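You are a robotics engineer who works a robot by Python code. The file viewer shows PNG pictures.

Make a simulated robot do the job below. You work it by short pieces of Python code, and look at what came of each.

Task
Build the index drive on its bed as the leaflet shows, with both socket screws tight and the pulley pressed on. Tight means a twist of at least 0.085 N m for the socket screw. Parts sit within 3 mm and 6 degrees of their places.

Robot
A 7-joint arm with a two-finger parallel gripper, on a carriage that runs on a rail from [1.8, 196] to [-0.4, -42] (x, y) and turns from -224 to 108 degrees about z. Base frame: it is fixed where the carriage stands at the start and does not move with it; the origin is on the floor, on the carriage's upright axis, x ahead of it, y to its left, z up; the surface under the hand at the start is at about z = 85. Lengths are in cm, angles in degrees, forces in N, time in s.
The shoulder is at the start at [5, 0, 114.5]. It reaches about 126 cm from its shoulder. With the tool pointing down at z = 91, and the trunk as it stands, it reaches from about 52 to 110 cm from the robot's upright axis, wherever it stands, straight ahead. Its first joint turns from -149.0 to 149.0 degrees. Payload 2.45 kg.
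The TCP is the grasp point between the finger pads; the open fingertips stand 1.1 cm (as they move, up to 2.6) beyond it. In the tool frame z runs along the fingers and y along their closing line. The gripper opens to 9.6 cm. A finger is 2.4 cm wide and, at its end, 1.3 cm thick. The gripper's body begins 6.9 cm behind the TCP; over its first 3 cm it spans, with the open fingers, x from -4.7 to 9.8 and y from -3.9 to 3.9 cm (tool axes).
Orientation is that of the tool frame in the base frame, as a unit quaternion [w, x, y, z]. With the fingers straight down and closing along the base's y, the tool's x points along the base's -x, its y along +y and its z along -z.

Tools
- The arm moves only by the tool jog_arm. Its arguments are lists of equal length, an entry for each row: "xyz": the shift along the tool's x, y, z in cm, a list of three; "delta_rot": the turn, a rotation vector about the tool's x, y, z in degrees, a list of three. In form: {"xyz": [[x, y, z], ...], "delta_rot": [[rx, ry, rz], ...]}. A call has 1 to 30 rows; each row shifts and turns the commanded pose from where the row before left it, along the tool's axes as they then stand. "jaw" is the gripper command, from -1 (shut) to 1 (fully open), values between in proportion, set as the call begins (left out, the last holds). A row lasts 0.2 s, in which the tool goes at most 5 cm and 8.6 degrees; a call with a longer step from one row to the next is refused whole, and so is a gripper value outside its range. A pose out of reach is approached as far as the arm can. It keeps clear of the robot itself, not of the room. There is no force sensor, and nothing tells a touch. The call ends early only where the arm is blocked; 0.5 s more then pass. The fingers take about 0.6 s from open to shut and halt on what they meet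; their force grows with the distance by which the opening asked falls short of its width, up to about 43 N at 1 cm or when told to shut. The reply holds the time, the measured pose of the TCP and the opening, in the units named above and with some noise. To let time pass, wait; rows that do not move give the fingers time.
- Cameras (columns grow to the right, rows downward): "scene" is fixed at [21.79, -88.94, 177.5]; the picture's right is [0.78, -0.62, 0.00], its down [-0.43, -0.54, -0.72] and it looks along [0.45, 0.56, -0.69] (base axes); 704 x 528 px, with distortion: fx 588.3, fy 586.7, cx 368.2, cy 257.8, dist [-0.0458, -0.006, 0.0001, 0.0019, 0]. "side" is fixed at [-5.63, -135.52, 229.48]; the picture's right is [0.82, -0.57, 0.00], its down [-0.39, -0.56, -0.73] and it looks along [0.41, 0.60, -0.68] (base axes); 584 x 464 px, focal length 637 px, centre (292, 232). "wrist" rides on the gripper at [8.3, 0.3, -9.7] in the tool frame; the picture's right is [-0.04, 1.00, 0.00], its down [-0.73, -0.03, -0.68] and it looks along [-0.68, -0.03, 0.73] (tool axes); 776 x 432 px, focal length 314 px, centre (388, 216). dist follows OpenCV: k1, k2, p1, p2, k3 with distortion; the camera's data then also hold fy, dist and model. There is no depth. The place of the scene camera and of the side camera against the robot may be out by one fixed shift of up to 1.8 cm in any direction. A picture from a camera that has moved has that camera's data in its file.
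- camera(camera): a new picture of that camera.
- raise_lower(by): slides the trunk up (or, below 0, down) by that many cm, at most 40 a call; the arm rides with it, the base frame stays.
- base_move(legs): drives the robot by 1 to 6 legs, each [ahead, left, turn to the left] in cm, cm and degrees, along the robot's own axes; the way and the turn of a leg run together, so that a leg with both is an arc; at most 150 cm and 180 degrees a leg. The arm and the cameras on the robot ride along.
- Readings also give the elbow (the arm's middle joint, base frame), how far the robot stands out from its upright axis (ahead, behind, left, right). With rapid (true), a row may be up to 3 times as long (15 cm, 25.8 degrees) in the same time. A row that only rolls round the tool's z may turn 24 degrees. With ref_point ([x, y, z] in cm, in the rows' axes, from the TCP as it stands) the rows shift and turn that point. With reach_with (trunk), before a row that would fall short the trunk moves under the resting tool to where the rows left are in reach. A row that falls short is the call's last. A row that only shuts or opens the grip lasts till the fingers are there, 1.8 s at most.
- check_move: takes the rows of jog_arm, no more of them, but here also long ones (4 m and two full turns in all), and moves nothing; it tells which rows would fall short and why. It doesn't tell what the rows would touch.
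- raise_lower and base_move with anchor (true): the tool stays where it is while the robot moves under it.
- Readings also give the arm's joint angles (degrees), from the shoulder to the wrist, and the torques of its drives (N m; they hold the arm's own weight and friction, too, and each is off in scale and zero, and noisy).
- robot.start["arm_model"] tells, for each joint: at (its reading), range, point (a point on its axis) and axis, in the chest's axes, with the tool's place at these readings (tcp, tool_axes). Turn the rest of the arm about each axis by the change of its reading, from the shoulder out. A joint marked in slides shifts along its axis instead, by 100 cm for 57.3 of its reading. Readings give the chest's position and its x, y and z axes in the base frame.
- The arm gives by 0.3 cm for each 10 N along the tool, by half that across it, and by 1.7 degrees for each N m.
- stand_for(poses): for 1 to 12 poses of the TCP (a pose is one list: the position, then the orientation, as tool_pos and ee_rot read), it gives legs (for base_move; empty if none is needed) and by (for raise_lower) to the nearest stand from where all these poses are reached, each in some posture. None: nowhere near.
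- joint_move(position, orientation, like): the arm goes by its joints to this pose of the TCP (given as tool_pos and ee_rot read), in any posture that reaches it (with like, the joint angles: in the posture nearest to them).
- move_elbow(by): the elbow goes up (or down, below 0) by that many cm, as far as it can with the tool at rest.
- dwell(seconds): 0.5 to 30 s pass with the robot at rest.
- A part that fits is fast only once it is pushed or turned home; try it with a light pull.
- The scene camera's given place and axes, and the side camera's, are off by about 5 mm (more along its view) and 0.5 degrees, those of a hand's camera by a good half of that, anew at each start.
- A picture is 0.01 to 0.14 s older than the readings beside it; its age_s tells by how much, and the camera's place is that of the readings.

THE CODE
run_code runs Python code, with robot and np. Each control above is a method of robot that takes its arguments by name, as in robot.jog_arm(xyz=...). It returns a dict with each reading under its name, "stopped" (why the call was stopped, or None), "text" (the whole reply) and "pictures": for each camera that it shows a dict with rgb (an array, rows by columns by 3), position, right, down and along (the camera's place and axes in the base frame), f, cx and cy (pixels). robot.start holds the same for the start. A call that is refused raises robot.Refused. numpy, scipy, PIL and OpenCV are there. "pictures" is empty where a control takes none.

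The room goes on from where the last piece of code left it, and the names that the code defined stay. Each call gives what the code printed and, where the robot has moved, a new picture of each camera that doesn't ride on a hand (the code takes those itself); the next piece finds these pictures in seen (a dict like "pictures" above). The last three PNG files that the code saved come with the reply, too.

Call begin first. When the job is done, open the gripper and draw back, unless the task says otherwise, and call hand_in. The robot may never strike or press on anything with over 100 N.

Request:
begin()

```text
The code runs in /workdir/runs/start0.
time: 0.0
tool_pos: [85.71, 31.34, 115.86]
ee_rot: [0.0, -0.001, 1.0, 0.0]
grip_width: 9.61
joint angles: [-21.2, 104.9, 14.0, 11.0, 0.0, -104.9, 21.2]
joint torques: [-1.39, 30.92, 9.1, 7.48, -0.13, 0.38, -0.02]
elbow: [77.04, 27.83, 134.73]
trunk travel left (down, up): [-65.0, 6.0]
robot x, y, heading: [-0.03, -0.1, 0.3]
stands out: [90.6, 26.7, 217.1, 63.1]
chest position: [0.08, -0.05, 114.42]
chest axes: [[1.0, 0.0, 0.0], [0.0, 1.0, 0.0], [0.0, 0.0, 1.0]]
at 0 s; pictures: scene, side
```

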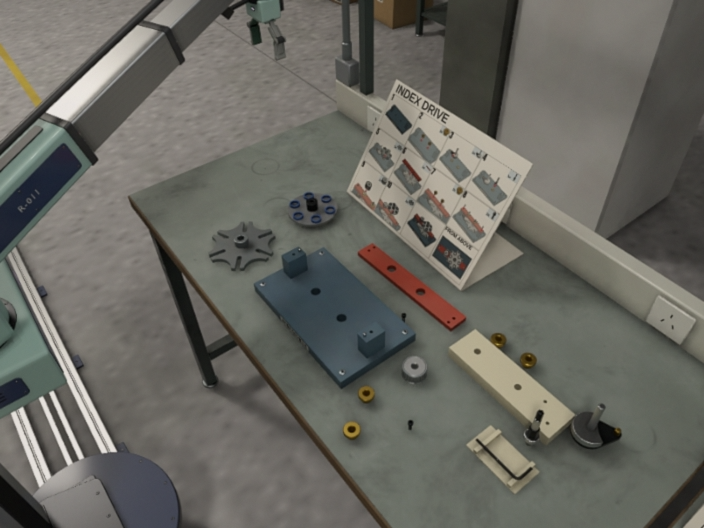

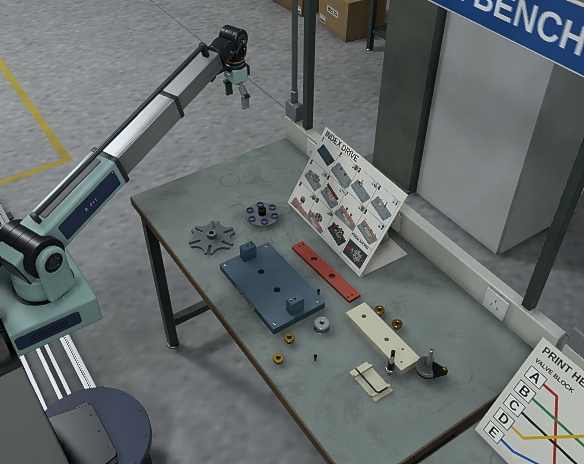

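```python
import pprint
s=robot.start
for k,v in s.items():
    if k!='pictures': print(k, ':', v)
for k,v in s['pictures'].items():
    print(k,{a:(b if a!='rgb' else b.shape) for a,b in v.items()})
r=robot.camera(camera='wrist')
print(r.keys()); print(r['text'])
from PIL import Image
p=r['pictures']['wrist']
print({a:(b if a!='rgb' else b.shape) for a,b in p.items()})
Image.fromarray(p['rgb']).save('w.png')
Image.fromarray(s['pictures']['scene']['rgb']).crop((180,60,660,510)).resize((1440,1350),Image.LANCZOS).save('sc.png')
print([m for m in dir(robot) if not m.startswith('_')])
```

```text
stopped : None
text : time: 0.0
tool_pos: [85.71, 31.34, 115.86]
ee_rot: [0.0, -0.001, 1.0, 0.0]
grip_width: 9.61
joint angles: [-21.2, 104.9, 14.0, 11.0, 0.0, -104.9, 21.2]
joint torques: [-1.39, 30.92, 9.1, 7.48, -0.13, 0.38, -0.02]
elbow: [77.04, 27.83, 134.73]
trunk travel left (down, up): [-65.0, 6.0]
robot x, y, heading: [-0.03, -0.1, 0.3]
stands out: [90.6, 26.7, 217.1, 63.1]
chest position: [0.08, -0.05, 114.42]
chest axes: [[1.0, 0.0, 0.0], [0.0, 1.0, 0.0], [0.0, 0.0, 1.0]]
time : 0.0
tool_pos : [85.71, 31.34, 115.86]
ee_rot : [0.0, -0.001, 1.0, 0.0]
grip_width : 9.61
joint angles : [-21.2, 104.9, 14.0, 11.0, 0.0, -104.9, 21.2]
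joint torques : [-1.39, 30.92, 9.1, 7.48, -0.13, 0.38, -0.02]
elbow : [77.04, 27.83, 134.73]
trunk travel left (down, up) : [-65.0, 6.0]
robot x, y, heading : [-0.03, -0.1, 0.3]
stands out : [90.6, 26.7, 217.1, 63.1]
chest position : [0.08, -0.05, 114.42]
chest axes : [[1.0, 0.0, 0.0], [0.0, 1.0, 0.0], [0.0, 0.0, 1.0]]
arm_model : {'at': [-21.25, 104.87, 14.0, 11.01, -0.01, -104.87, 21.24], 'range': [[-147.0, 147.0], [38.0, 138.0], [0.0, 17.0], [0.0, 17.0], [-164.0, 164.0], [-115.0, 115.0], [-172.0, 172.0]], 'point': [[5.0, 0.0, -13.0], [5.0, 0.0, 0.0], [57.64, 20.47, 15.0], [76.76, 27.9, 20.45], [76.76, 27.9, 20.45], [85.77, 31.4, 23.01], [85.77, 31.4, 16.51]], 'axis': [[0.0, 0.0, -1.0], [0.3624, -0.932, 0.0], [0.9008, 0.3502, 0.2567], [0.9008, 0.3502, 0.2567], [0.9008, 0.3502, 0.2567], [0.3623, -0.932, 0.0001], [0.0, -0.0001, -1.0]], 'slides': [False, False, True, True, False, False, False], 'tcp': [85.77, 31.4, 1.35], 'tool_axes': [[-1.0, 0.0, 0.0], [0.0, 1.0, -0.0001], [0.0, -0.0001, -1.0]]}
scene {'position': array([ 21.79, -88.94, 177.5 ]), 'right': array([ 0.7809, -0.6247,  0.    ]), 'down': array([-0.4312, -0.539 , -0.7235]), 'along': array([ 0.452 ,  0.565 , -0.6903]), 'f': 588.3, 'cx': 368.2, 'cy': 257.8, 'fy': 586.7, 'dist': array([-0.0458, -0.006 ,  0.0001,  0.0019,  0.    ]), 'model': 'radial', 'age_s': 0.097, 'rgb': (528, 704, 3)}
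wrist {'position': array([ 77.34,  31.63, 125.61]), 'right': array([0.0412, 0.9992, 0.001 ]), 'down': array([ 0.7329, -0.0309,  0.6797]), 'along': array([ 0.6792, -0.0272, -0.7335]), 'f': 313.8, 'cx': 388.0, 'cy': 216.0, 'age_s': 0.034, 'rgb': (432, 776, 3)}
side {'position': array([  -5.63, -135.52,  229.48]), 'right': array([ 0.8235, -0.5673,  0.    ]), 'down': array([-0.3874, -0.5625, -0.7304]), 'along': array([ 0.4143,  0.6015, -0.683 ]), 'f': 637.4, 'cx': 292.0, 'cy': 232.0, 'age_s': 0.073, 'rgb': (464, 584, 3)}
dict_keys(['stopped', 'text', 'taken', 'pictures'])
taken
{'position': array([ 77.34,  31.63, 125.61]), 'right': array([0.0412, 0.9992, 0.001 ]), 'down': array([ 0.7329, -0.0309,  0.6797]), 'along': array([ 0.6792, -0.0272, -0.7335]), 'f': 313.8, 'cx': 388.0, 'cy': 216.0, 'age_s': 0.034, 'rgb': (432, 776, 3)}
['Refused', 'start']
at 0 s; pictures: w.png, sc.png
```

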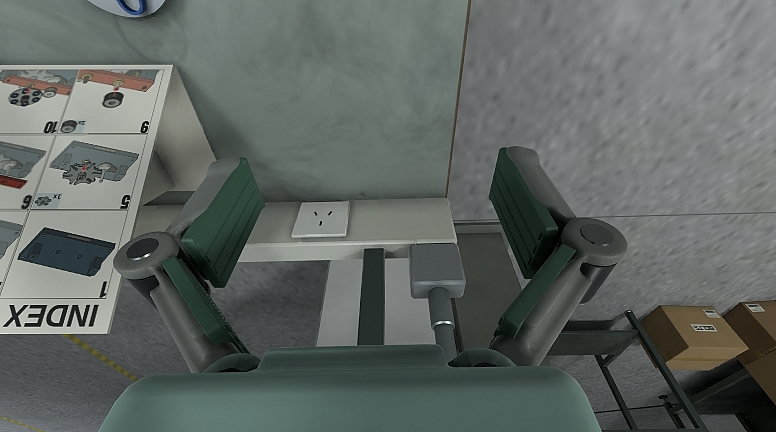

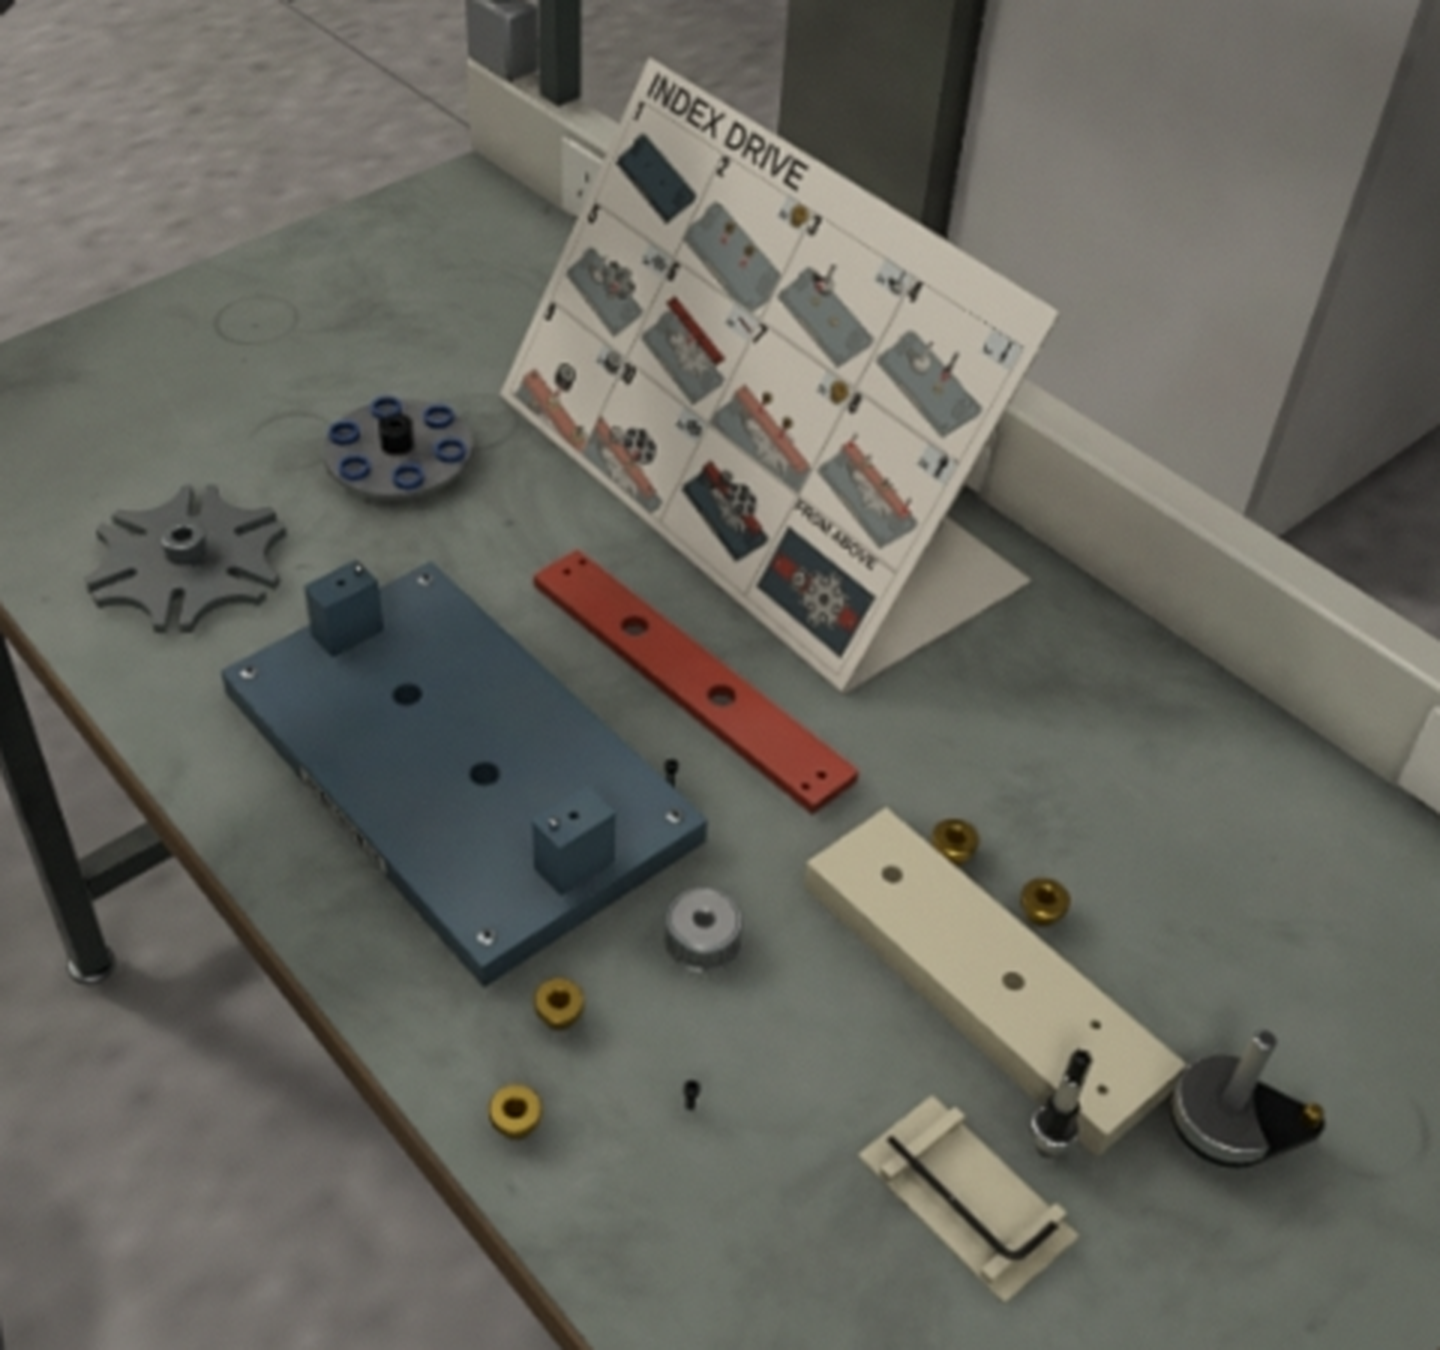

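```python
lib = r'''
import numpy as np, cv2, time, pickle
from PIL import Image, ImageDraw
from scipy.spatial.transform import Rotation as Rot
np.set_printoptions(precision=3, suppress=True, linewidth=160)
def q2R(q): return Rot.from_quat([q[1],q[2],q[3],q[0]]).as_matrix()
def R2q(R):
    q=Rot.from_matrix(R).as_quat(); return [float(q[3]),float(q[0]),float(q[1]),float(q[2])]
def Rz(a): return Rot.from_euler('z',a,degrees=True).as_matrix()
def Ry(a): return Rot.from_euler('y',a,degrees=True).as_matrix()
def Rx(a): return Rot.from_euler('x',a,degrees=True).as_matrix()
R0=np.array([[-1,0,0],[0,1,0],[0,0,-1.]])
def Rdown(yaw=0,tilt=0):
    # tilt>0: fingers point towards tool +x side (camera looks more straight down)
    return Rz(yaw)@R0@Ry(tilt)
def ray(p,u,v):
    if 'dist' in p and p['dist'] is not None:
        K=np.array([[p['f'],0,p['cx']],[0,p.get('fy',p['f']),p['cy']],[0,0,1.]])
        x,y=cv2.undistortPoints(np.array([[[u,v]]],float),K,np.array(p['dist'],float))[0,0]
    else:
        x=(u-p['cx'])/p['f']; y=(v-p['cy'])/p['f']
    d=np.array(p['along'])+x*np.array(p['right'])+y*np.array(p['down'])
    return np.array(p['position'],float), d/np.linalg.norm(d)
def onz(p,u,v,z):
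    o,d=ray(p,u,v); return o+d*(z-o[2])/d[2]
def proj(p,X):
    X=np.asarray(X,float); d=X-np.array(p['position'])
    z=d@np.array(p['along']); x=d@np.array(p['right'])/z; y=d@np.array(p['down'])/z
    if 'dist' in p and p['dist'] is not None:
        k1,k2,p1,p2,k3=p['dist']; r2=x*x+y*y; c=1+k1*r2+k2*r2*r2+k3*r2**3
        x,y=x*c+2*p1*x*y+p2*(r2+2*x*x), y*c+p1*(r2+2*y*y)+2*p2*x*y
    return np.stack([p['cx']+p['f']*x, p['cy']+p.get('fy',p['f'])*y],-1)
def tri(obs):
    A=np.zeros((3,3));b=np.zeros(3); rs=[]
    for p,u,v in obs:
        o,d=ray(p,u,v); M=np.eye(3)-np.outer(d,d); A+=M; b+=M@o; rs.append((o,M))
    X=np.linalg.solve(A,b); return X,[round(float(np.linalg.norm(M@(X-o))),3) for o,M in rs]
def crop(p,box,s,name,rot=False,grid=0):
    rgb=p['rgb'] if isinstance(p,dict) else p
    im=Image.fromarray(rgb).crop(box); im=im.resize((int(im.width*s),int(im.height*s)),Image.BICUBIC)
    if grid:
        d=ImageDraw.Draw(im)
        for u in range((box[0]//grid+1)*grid,box[2],grid):
            x=(u+.5-box[0])*s; d.line([x,0,x,8],fill=(255,255,0)); d.text((x+2,8),str(u),fill=(255,255,0))
        for v in range((box[1]//grid+1)*grid,box[3],grid):
            y=(v+.5-box[1])*s; d.line([0,y,8,y],fill=(255,255,0)); d.text((10,y-5),str(v),fill=(255,255,0))
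    if rot: im=im.rotate(180)
    if name: im.save(name)
    return im
'''
open('lib.py','w').write(lib); exec(lib)
sc=s['pictures']['scene']; sd=s['pictures']['side']
def c3(x,y): return (180+x/3-.33,60+y/3-.33)
for n,(x,y,z) in dict(bedFL=(222,672,87),bedFR=(485,965,87),bedBR=(706,822,87),bedBL=(432,563,87),h1=(407,694,87),h2=(484,773,87),wheel=(182,537,87),dial=(397,420,88),bridgeL=(560,565,85.5),bridgeR=(835,790,85.5),pulley=(703,918,87),b1=(559,998,86),b2=(514,1107,86),b3=(955,836,86),b4=(1045,897,86),s1=(671,780,85),s2=(691,1105,85),shaft=(1050,1145,85),crank=(1230,1130,86),key=(950,1195,87),leafBL=(500,395,85),leafBR=(843,690,85),blk=(1000,960,87)).items():
    print(n,onz(sc,*c3(x,y),z))
print(tri([(sc,*c3(648,57)),(sd,327,128)]), tri([(sc,*c3(1057,312)),(sd,409,195)]), tri([(sc,*c3(843,690)),(sd,360,276)]))
```

```text
bedFL [56.931 -5.849 87.   ]
bedFR [ 56.701 -37.42   87.   ]
bedBR [ 74.702 -37.505  87.   ]
bedBL [75.303 -5.848 87.   ]
h1 [ 66.012 -15.842  87.   ]
h2 [ 65.877 -25.052  87.   ]
wheel [61.945  8.653 87.   ]
dial [82.573  9.201 88.   ]
bridgeL [ 83.745 -10.809  85.5  ]
bridgeR [ 84.251 -40.048  85.5  ]
pulley [ 69.422 -43.104  87.   ]
b1 [ 59.164 -41.566  86.   ]
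b2 [ 52.517 -45.737  86.   ]
b3 [ 87.274 -48.072  86.   ]
b4 [ 88.057 -55.066  86.   ]
s1 [ 76.466 -32.131  85.   ]
s2 [ 61.008 -51.613  85.   ]
shaft [ 75.357 -66.505  85.   ]
crank [ 83.552 -72.681  86.   ]
key [ 67.563 -65.517  87.   ]
leafBL [93.54   9.809 85.   ]
leafBR [ 91.688 -33.477  85.   ]
blk [ 81.49  -56.838  87.   ]
(array([ 89.681, -13.488, 126.386]), [0.872, 0.872]) (array([ 98.132, -40.822, 117.346]), [1.48, 1.48]) (array([ 86.834, -37.695,  89.216]), [1.721, 1.721])
at 0 s; pictures: none, as the robot has not moved
```

```python
lib2 = r'''
class S: pass
def upd(r):
    if 'tool_pos' in r:
        S.r=r; S.p=np.array(r['tool_pos']); S.R=q2R(r['ee_rot']); S.w=r['grip_width']; S.q=np.array(r['joint angles']); S.tq=np.array(r['joint torques']); S.t=r['time']
    return r
def show():
    e=Rot.from_matrix(S.R@S.cR.T).as_rotvec(degrees=True)
    print('t',S.t,'p',S.p,'cmd',S.cp,'err',S.p-S.cp,'rerr',e,'w',S.w,'\n   q',S.q,'tq',S.tq,'stop',S.r.get('stopped'))
def sync():
    S.cp=S.p.copy(); S.cR=S.R.copy()
def rows_to(poses,p0=None,R0_=None):
    p=S.cp.copy() if p0 is None else p0; R=S.cR.copy() if R0_ is None else R0_
    xyz=[];rot=[]
    for P,Q in poses:
        xyz.append([float(a) for a in R.T@(np.array(P)-p)]); rot.append([float(a) for a in Rot.from_matrix(R.T@Q).as_rotvec(degrees=True)]); p=np.array(P,float);R=Q
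    return xyz,rot
def path(P,Q,step=3.,astep=7.,p0=None,Q0=None):
    p0=S.cp if p0 is None else p0; Q0=S.cR if Q0 is None else Q0
    P=np.array(P,float); rv=Rot.from_matrix(Q0.T@Q).as_rotvec()
    n=max(1,int(np.ceil(max(np.linalg.norm(P-p0)/step,np.degrees(np.linalg.norm(rv))/astep)-1e-6)))
    return [(p0+(P-p0)*i/n, Q0@Rot.from_rotvec(rv*i/n).as_matrix()) for i in range(1,n+1)]
def run(poses,jaw=None):
    for i in range(0,len(poses),30):
        ch=poses[i:i+30]; xyz,rot=rows_to(ch)
        kw={} if jaw is None else dict(jaw=float(jaw))
        r=upd(robot.jog_arm(xyz=xyz,delta_rot=rot,**kw))
        S.cp,S.cR=np.array(ch[-1][0],float),ch[-1][1]
        if r['stopped']:
            print('STOPPED',r['stopped'], r['text'][:400]); sync(); return False
    return True
def go(P=None,Q=None,step=3.,astep=7.,jaw=None):
    P=S.cp if P is None else P; Q=S.cR if Q is None else Q
    return run(path(P,Q,step,astep),jaw)
def rel(d,step=3.,jaw=None): return go(S.cp+np.array(d,float),None,step,jaw=jaw)
def chk(P,Q):
    xyz,rot=rows_to([(P,Q)]); r=robot.check_move(xyz=xyz,delta_rot=rot); return r['text']
def w2j(w): return float(np.clip(w/9.6*2-1,-1,1))
def grip(w,n=1):
    return run([(S.cp,S.cR)]*n,jaw=w2j(w))
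def still(n=3):
    ps=[];qs=[];ws=[];tq=[]
    for i in range(n):
        upd(robot.dwell(seconds=0.5)); ps.append(S.p); qs.append(S.R); ws.append(S.w); tq.append(S.tq)
    S.p=np.mean(ps,0); S.R=Rot.from_matrix(np.array(qs)).mean().as_matrix(); S.w=round(float(np.mean(ws)),3); S.tq=np.mean(tq,0)
    return np.array(ps)
PICS={}
def snap(name=None,n=1,cam='wrist',save=True):
    ps=[robot.camera(camera=cam)['pictures'][cam] for i in range(n)]
    p=dict(ps[0])
    if n>1:
        p['rgb']=np.mean([a['rgb'].astype(float) for a in ps],0).round().astype(np.uint8)
        for k in ('position','right','down','along'): p[k]=np.mean([a[k] for a in ps],0)
    p['tp']=S.p.copy(); p['tR']=S.R.copy(); p['cp']=S.cp.copy(); p['cR']=S.cR.copy(); p['w']=S.w
    if name:
        PICS[name]=p
        if save: Image.fromarray(p['rgb']).resize((p['rgb'].shape[1]*2,p['rgb'].shape[0]*2),Image.BICUBIC).save(name+'.png')
    return p
'''
open('lib2.py','w').write(lib2); exec(lib2)
upd(robot.start); sync()
ps=still(6); print(ps); sync(); S.cR=R0.copy(); show()
print(chk([80,-12,118],Rdown(0,-25)))
print(chk([66,-22,105],Rdown(0,0)))
print(chk([66,-22,105],Rdown(0,40)))
print(chk([83,-72,90],Rdown(0,0)))
```

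```text
[[ 85.71  31.33 115.85]
 [ 85.71  31.34 115.86]
 [ 85.71  31.34 115.85]
 [ 85.71  31.34 115.85]
 [ 85.71  31.34 115.86]
 [ 85.71  31.34 115.85]]
t 3.1 p [ 85.71   31.338 115.853] cmd [ 85.71   31.338 115.853] err [0. 0. 0.] rerr [0.    0.    0.115] w 9.61 
   q [ -21.2  104.9   14.    11.     0.  -104.9   21.2] tq [-1.328 31.072  8.88   6.968 -0.173  0.337  0.03 ] stop None
every row is in reach
every row is in reach
would fall short: row 1 (row 1: joint 6 at its end (1 is at the shoulder); short by 38.5 cm and 27.0 degrees; no clear posture reaches the last pose from here; it does with the tool turned by [0.0, -30.0, 0.0] degrees about the base axes; with reach_with the robot looks for a place from which the rows are in reach)
would fall short: row 1 (row 1: joint 3, 4 at its end (1 is at the shoulder); short by 1.3 cm and 0.0 degrees; no clear posture reaches the last pose from here; it does with the tool turned by [-21.0, -21.0, 0.0] degrees about the base axes; with reach_with the robot looks for a place from which the rows are in reach)
at 3 s; pictures: scene, side
```

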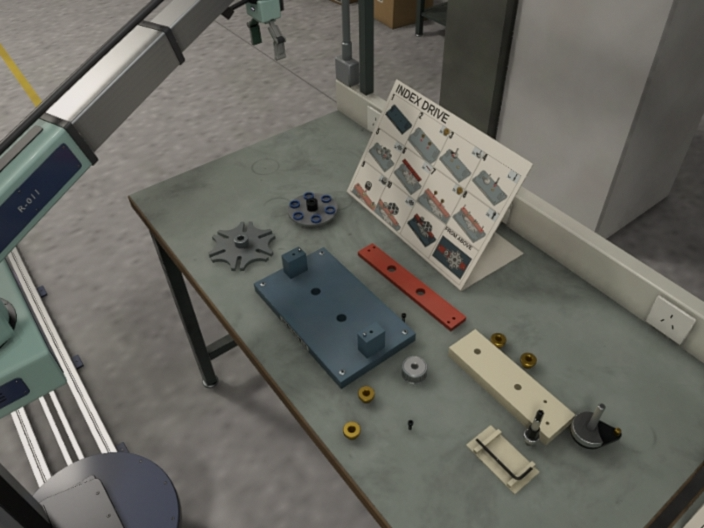

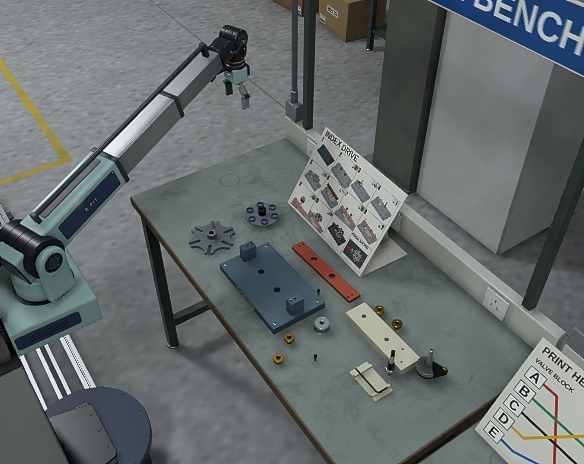

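```python
go([78,-12,116],Rdown(0,-20),step=4); still(1); show()
p=snap('L0',save=False); crop(p,(0,0,776,432),2,'L0.png',rot=True)
```

```text
t 6.6 p [ 77.98 -12.04 116.11] cmd [ 78. -12. 116.] err [-0.02 -0.04  0.11] rerr [-0.265 -0.036  0.186] w 9.61 
   q [ 10.3 108.2   8.2   5.6   3.4 -88.4 -10. ] tq [-2.01 24.2  10.73  8.91 -0.15  0.93  0.12] stop None
at 7 s; pictures: scene, side, L0.png
```

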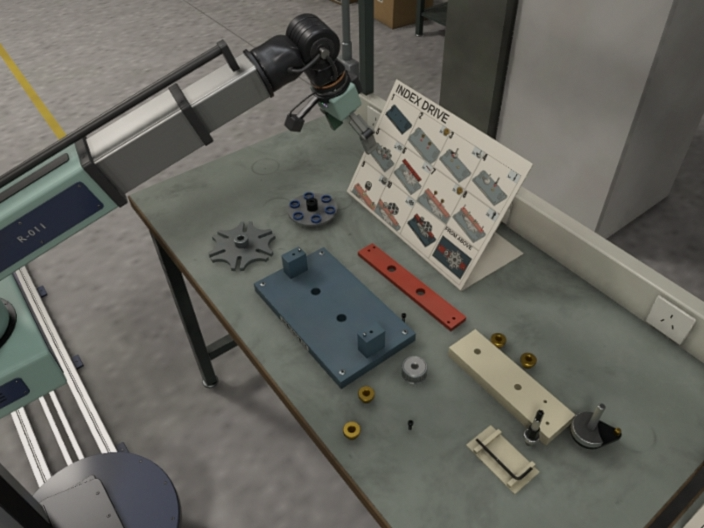

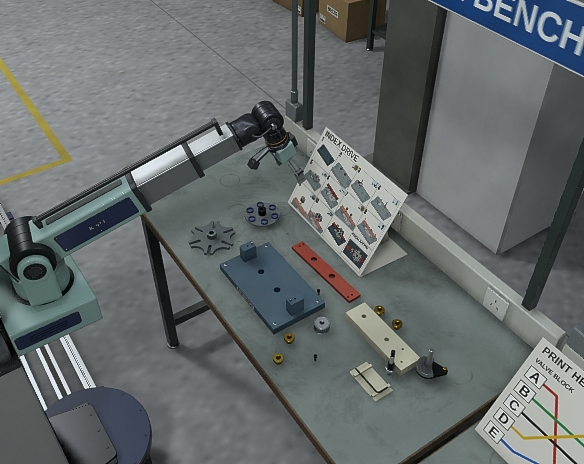

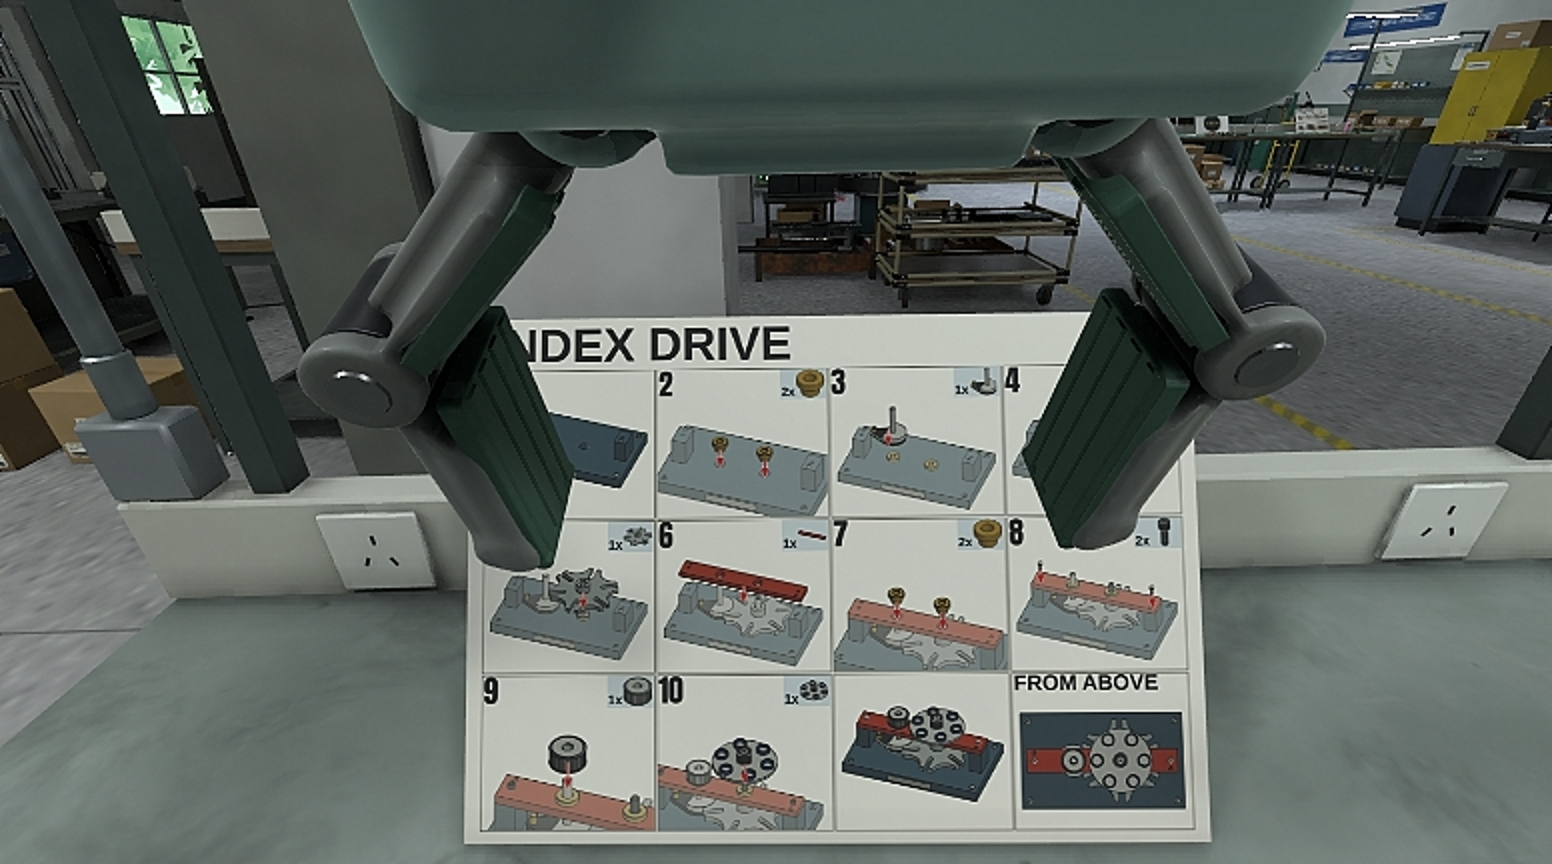

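```python
def ur(x,y,s=2,box=(0,0,776,432)): return (box[2]-x/s-.5, box[3]-y/s-.5)
L0=PICS['L0']
print(tri([(sc,*c3(500,395)),(L0,*ur(464,843))]))
print(tri([(sc,*c3(843,690)),(L0,*ur(1211,842))]))
print(tri([(sc,*c3(718,152)),(L0,*ur(656,370))]))
print(tri([(sc,*c3(912,283)),(L0,*ur(1003,367))]))
print(tri([(sc,*c3(810,215)),(L0,*ur(829,369))]))
print(onz(L0,*ur(464,843),85),onz(L0,*ur(1211,842),85))
```

```text
(array([86.678,  2.693, 91.464]), [1.567, 1.567])
(array([ 87.35 , -35.574,  87.971]), [1.69, 1.69])
(array([103.867,  -4.667, 109.393]), [1.619, 1.619])
(array([101.817, -25.742, 109.8  ]), [1.447, 1.447])
(array([102.588, -15.398, 109.687]), [1.539, 1.539])
[88.74   5.869 85.   ] [ 87.063 -36.724  85.   ]
at 7 s; pictures: none, as the robot has not moved
```

```python
go([76,-22,108],Rdown(0,-20),step=4); still(1); show()
p=snap('L1',save=False); crop(p,(0,0,776,432),2,'L1.png',rot=True)
```

```text
t 8.3 p [ 76.09 -22.01 108.04] cmd [ 76. -22. 108.] err [ 0.09 -0.01  0.04] rerr [-0.04  -0.036  0.226] w 9.61 
   q [ 19.  101.7   7.8   5.2   6.4 -82.6 -18.9] tq [-1.62 25.07  7.35  5.13 -0.06  0.74  0.03] stop None
at 8 s; pictures: scene, side, L1.png
```

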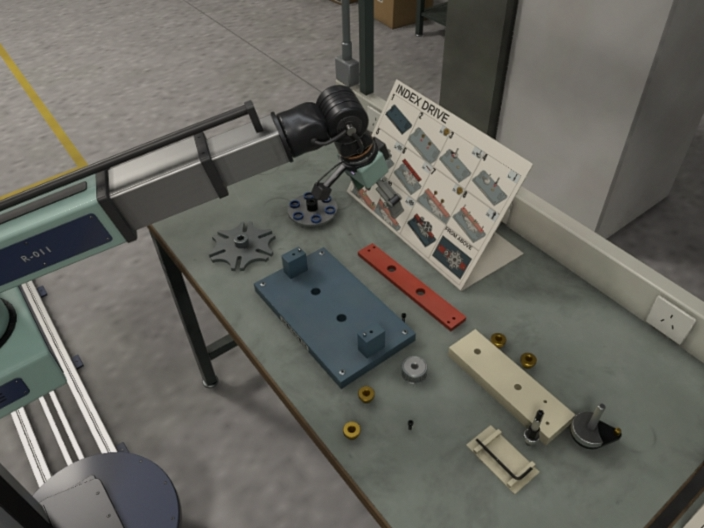

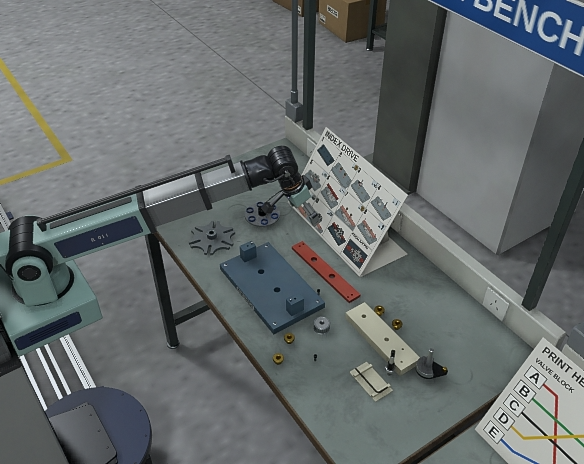

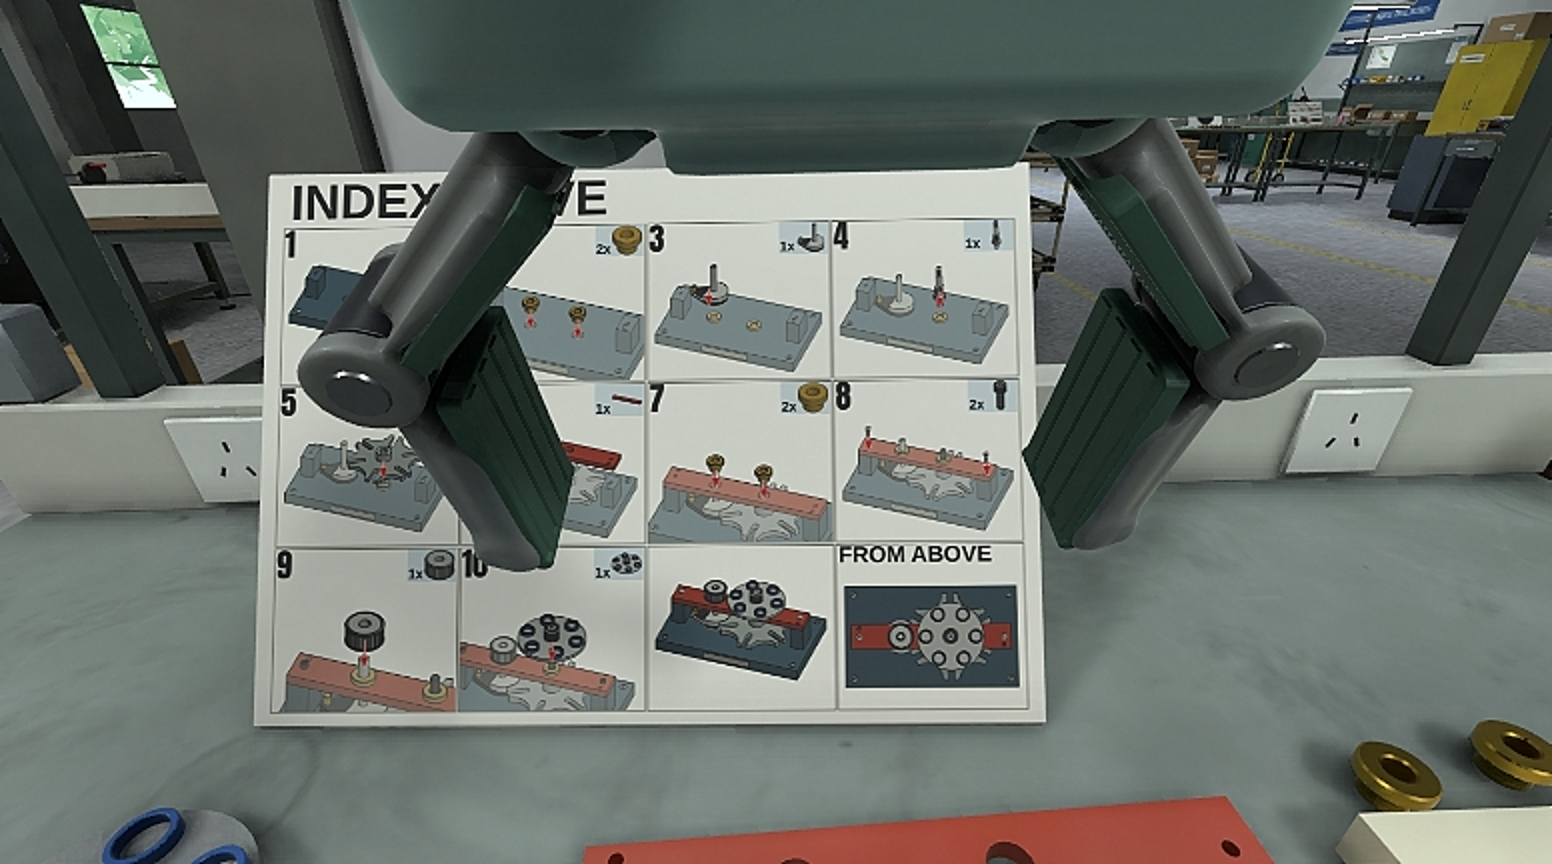

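```python
L1=PICS['L1']
for a,b in [((464,843),(253,725)),((1211,842),(1046,722)),((829,369),(645,223)),((1003,367),(830,220)),((832,673),(646,545)),((1011,673),(835,543)),((831,519),(646,381))]:
    print(tri([(L0,*ur(*a)),(L1,*ur(*b))]))
```

```text
(array([88.575,  5.741, 85.276]), [0.002, 0.002])
(array([ 86.879, -36.493,  85.277]), [0.042, 0.042])
(array([100.885, -15.789, 108.799]), [0.014, 0.014])
(array([100.535, -25.902, 108.831]), [0.004, 0.004])
(array([ 92.466, -15.468,  93.418]), [0.026, 0.026])
(array([ 91.878, -25.622,  93.589]), [0.017, 0.017])
(array([ 96.647, -15.661, 101.214]), [0.004, 0.004])
at 8 s; pictures: none, as the robot has not moved
```

```python
LO=np.array([88.575,5.741,85.276]); ex=np.array([86.879,-36.493,85.277])-LO; LW=np.linalg.norm(ex); ex/=LW
ey=np.array([100.885,-15.789,108.799])-LO; ey-=ex*(ey@ex); ey/=np.linalg.norm(ey); en=np.cross(ex,ey); print(ex,ey,en,LW)
for X in ([100.885,-15.789,108.799],[100.535,-25.902,108.831],[92.466,-15.468,93.418],[96.647,-15.661,101.214]): print((np.array(X)-LO)@ex,(np.array(X)-LO)@ey)
p=PICS['L0']
camT=p['tR'].T@(p['position']-p['tp']); camA=p['tR'].T@np.array([p['right'],p['down'],p['along']]).T
print(camT,camA)
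def panel_c(i,j): return LO+ex*(21.25+(j-1.5)*10.15)+ey*(22.6-i*8.8)
def rect(p,i,j,ppc=60):
    c=panel_c(i,j); W,H=int(10.6*ppc),int(9.2*ppc)
    a,b=np.meshgrid((np.arange(W)-W/2)/ppc,-(np.arange(H)-H/2)/ppc)
    X=c+a[...,None]*ex+b[...,None]*ey
    uv=proj(p,X.reshape(-1,3)).reshape(H,W,2).astype(np.float32)
    return cv2.remap(p['rgb'],uv[...,0],uv[...,1],cv2.INTER_CUBIC)
def look_pose(X,d,Q):
    return np.array(X)-Q@camA[:,2]*d-Q@camT
def view_panel(i,j,tilt=-18,d=18.5):
    Q=Rdown(-2.3,tilt); P=look_pose(panel_c(i,j)+ey*0.8,d,Q)
    go(P,Q,step=3); still(1)
    p=snap('P%d%d'%(i,j),n=3,save=False); return rect(p,i,j)
print([look_pose(panel_c(i,0)+ey*.8,18.5,Rdown(-2.3,-18)) for i in range(3)])
ims=[view_panel(0,j) for j in (3,2,1,0)][::-1]
show()
Image.fromarray(np.vstack([np.hstack(ims[:2]),np.hstack(ims[2:])])).save('row0.png')
```

```text
[-0.04  -0.999  0.   ] [ 0.488 -0.02   0.873] [-0.872  0.035  0.488] 42.2680396162396
21.019280550183254 26.955488757443977
31.13818073773 27.01058418205366
21.035986529604372 9.41889593503498
21.061253421792806 18.265985232890973
[ 8.346  0.457 -9.624] [[-0.041 -0.733 -0.679]
 [ 0.999 -0.03  -0.027]
 [-0.001 -0.68   0.733]]
[array([ 94.524,  -0.476, 108.138]), array([ 90.23 ,  -0.304, 100.459]), array([85.936, -0.132, 92.779])]
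t 16.6 p [ 94.43  -0.36 108.13] cmd [ 94.524  -0.476 108.138] err [-0.094  0.116 -0.008] rerr [ 0.113 -0.079  0.113] w 9.61 
   q [  0.1  99.7  12.    9.8  -0.6 -81.6   2.2] tq [-1.32 30.11  5.53  3.56 -0.19  0.79 -0.03] stop None
at 17 s; pictures: scene, side, row0.png
```

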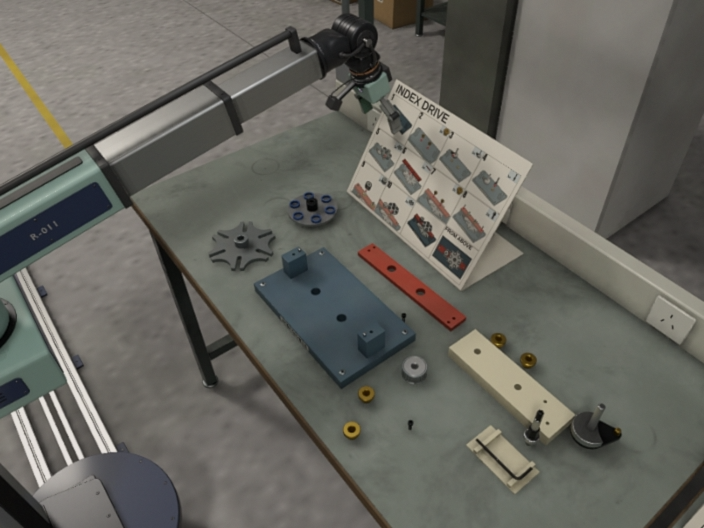

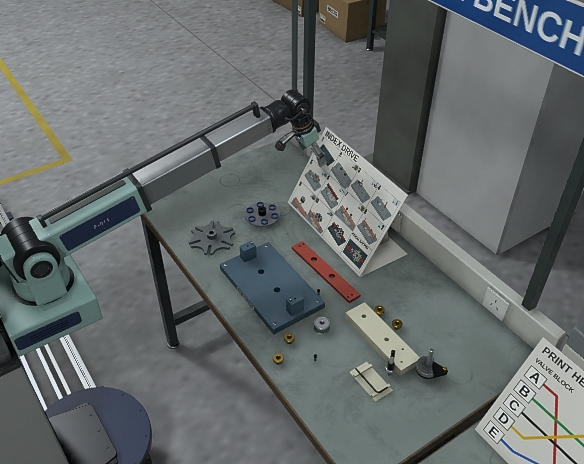

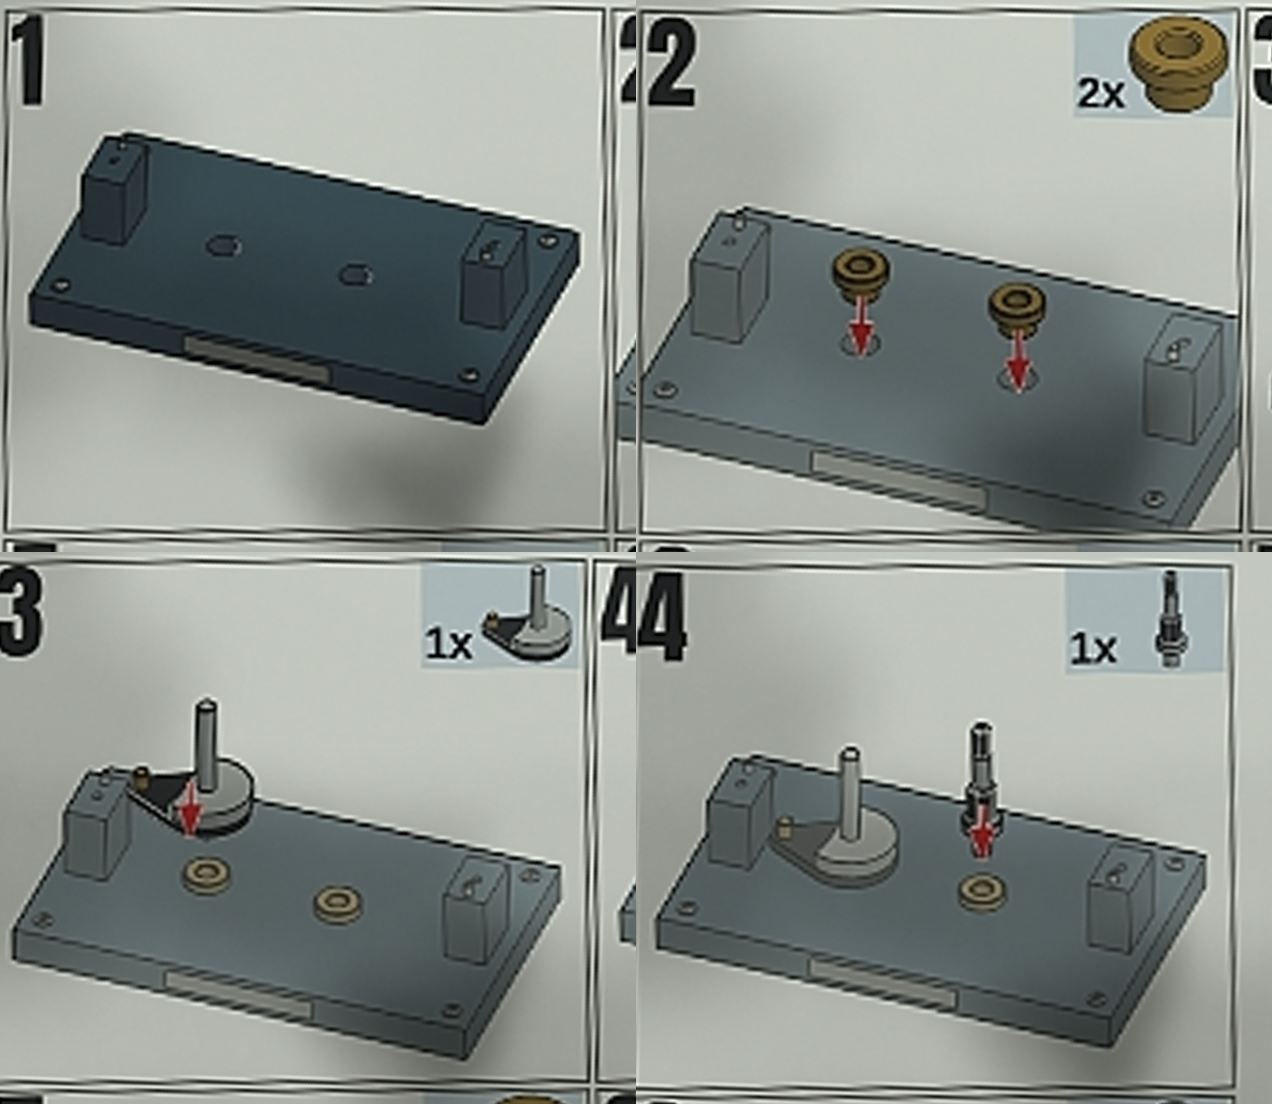

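```python
ims=[view_panel(1,j) for j in (0,1,2,3)]
Image.fromarray(np.vstack([np.hstack(ims[:2]),np.hstack(ims[2:])])).save('row1.png')
print(look_pose(panel_c(2,0)+ey*.8,19,Rdown(-2.3,-8)))
ims=[view_panel(2,j,tilt=-8,d=19) for j in (3,2,1,0)][::-1]
Image.fromarray(np.vstack([np.hstack(ims[:2]),np.hstack(ims[2:])])).save('row2.png')
show()
for k,p in PICS.items(): print(k,p['tR'].T@(p['position']-p['tp']), Rot.from_matrix(camA.T@p['tR'].T@np.array([p['right'],p['down'],p['along']]).T).as_rotvec(degrees=True), p['tp']-p['cp'])
```

```text
[86.052 -0.123 93.967]
t 31.2 p [86.14  0.05 93.96] cmd [86.052 -0.123 93.967] err [ 0.088  0.173 -0.007] rerr [-0.3   -0.141 -0.019] w 9.61 
   q [ -0.1  90.6  10.1   8.3  -0.6 -82.6   2.5] tq [-1.13 28.39 -0.39 -0.9  -0.19  0.59  0.07] stop None
L0 [ 8.346  0.457 -9.624] [-0.  0.  0.] [-0.02 -0.04  0.11]
L1 [ 8.412  0.4   -9.678] [ 0.009 -0.174 -0.068] [ 0.09 -0.01  0.04]
P03 [ 8.492  0.251 -9.682] [-0.034 -0.156 -0.05 ] [0.048 0.152 0.031]
P02 [ 8.398  0.423 -9.83 ] [-0.001 -0.036 -0.03 ] [ 0.091  0.13  -0.108]
P01 [ 8.424  0.332 -9.798] [ 0.099 -0.041 -0.103] [0.113 0.028 0.002]
P00 [ 8.305  0.328 -9.652] [ 0.048 -0.147  0.031] [-0.094  0.116 -0.008]
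P10 [ 8.409  0.373 -9.728] [ 0.011 -0.081 -0.053] [ 0.08   0.114 -0.019]
P11 [ 8.377  0.364 -9.76 ] [ 0.094 -0.195 -0.081] [0.077 0.156 0.041]
P12 [ 8.429  0.493 -9.745] [-0.007 -0.059 -0.085] [ 0.095 -0.152 -0.019]
P13 [ 8.28   0.478 -9.749] [-0.027 -0.117 -0.022] [ 0.032 -0.01   0.091]
P23 [ 8.358  0.316 -9.796] [0.168 0.036 0.071] [0.11  0.008 0.102]
P22 [ 8.188  0.352 -9.863] [ 0.149  0.011 -0.076] [ 0.022  0.077 -0.147]
P21 [ 8.346  0.407 -9.694] [ 0.104  0.064 -0.028] [ 0.055 -0.005 -0.057]
P20 [ 8.473  0.262 -9.681] [ 0.192  0.053 -0.02 ] [ 0.088  0.173 -0.007]
at 31 s; pictures: scene, side, row1.png, row2.png
```

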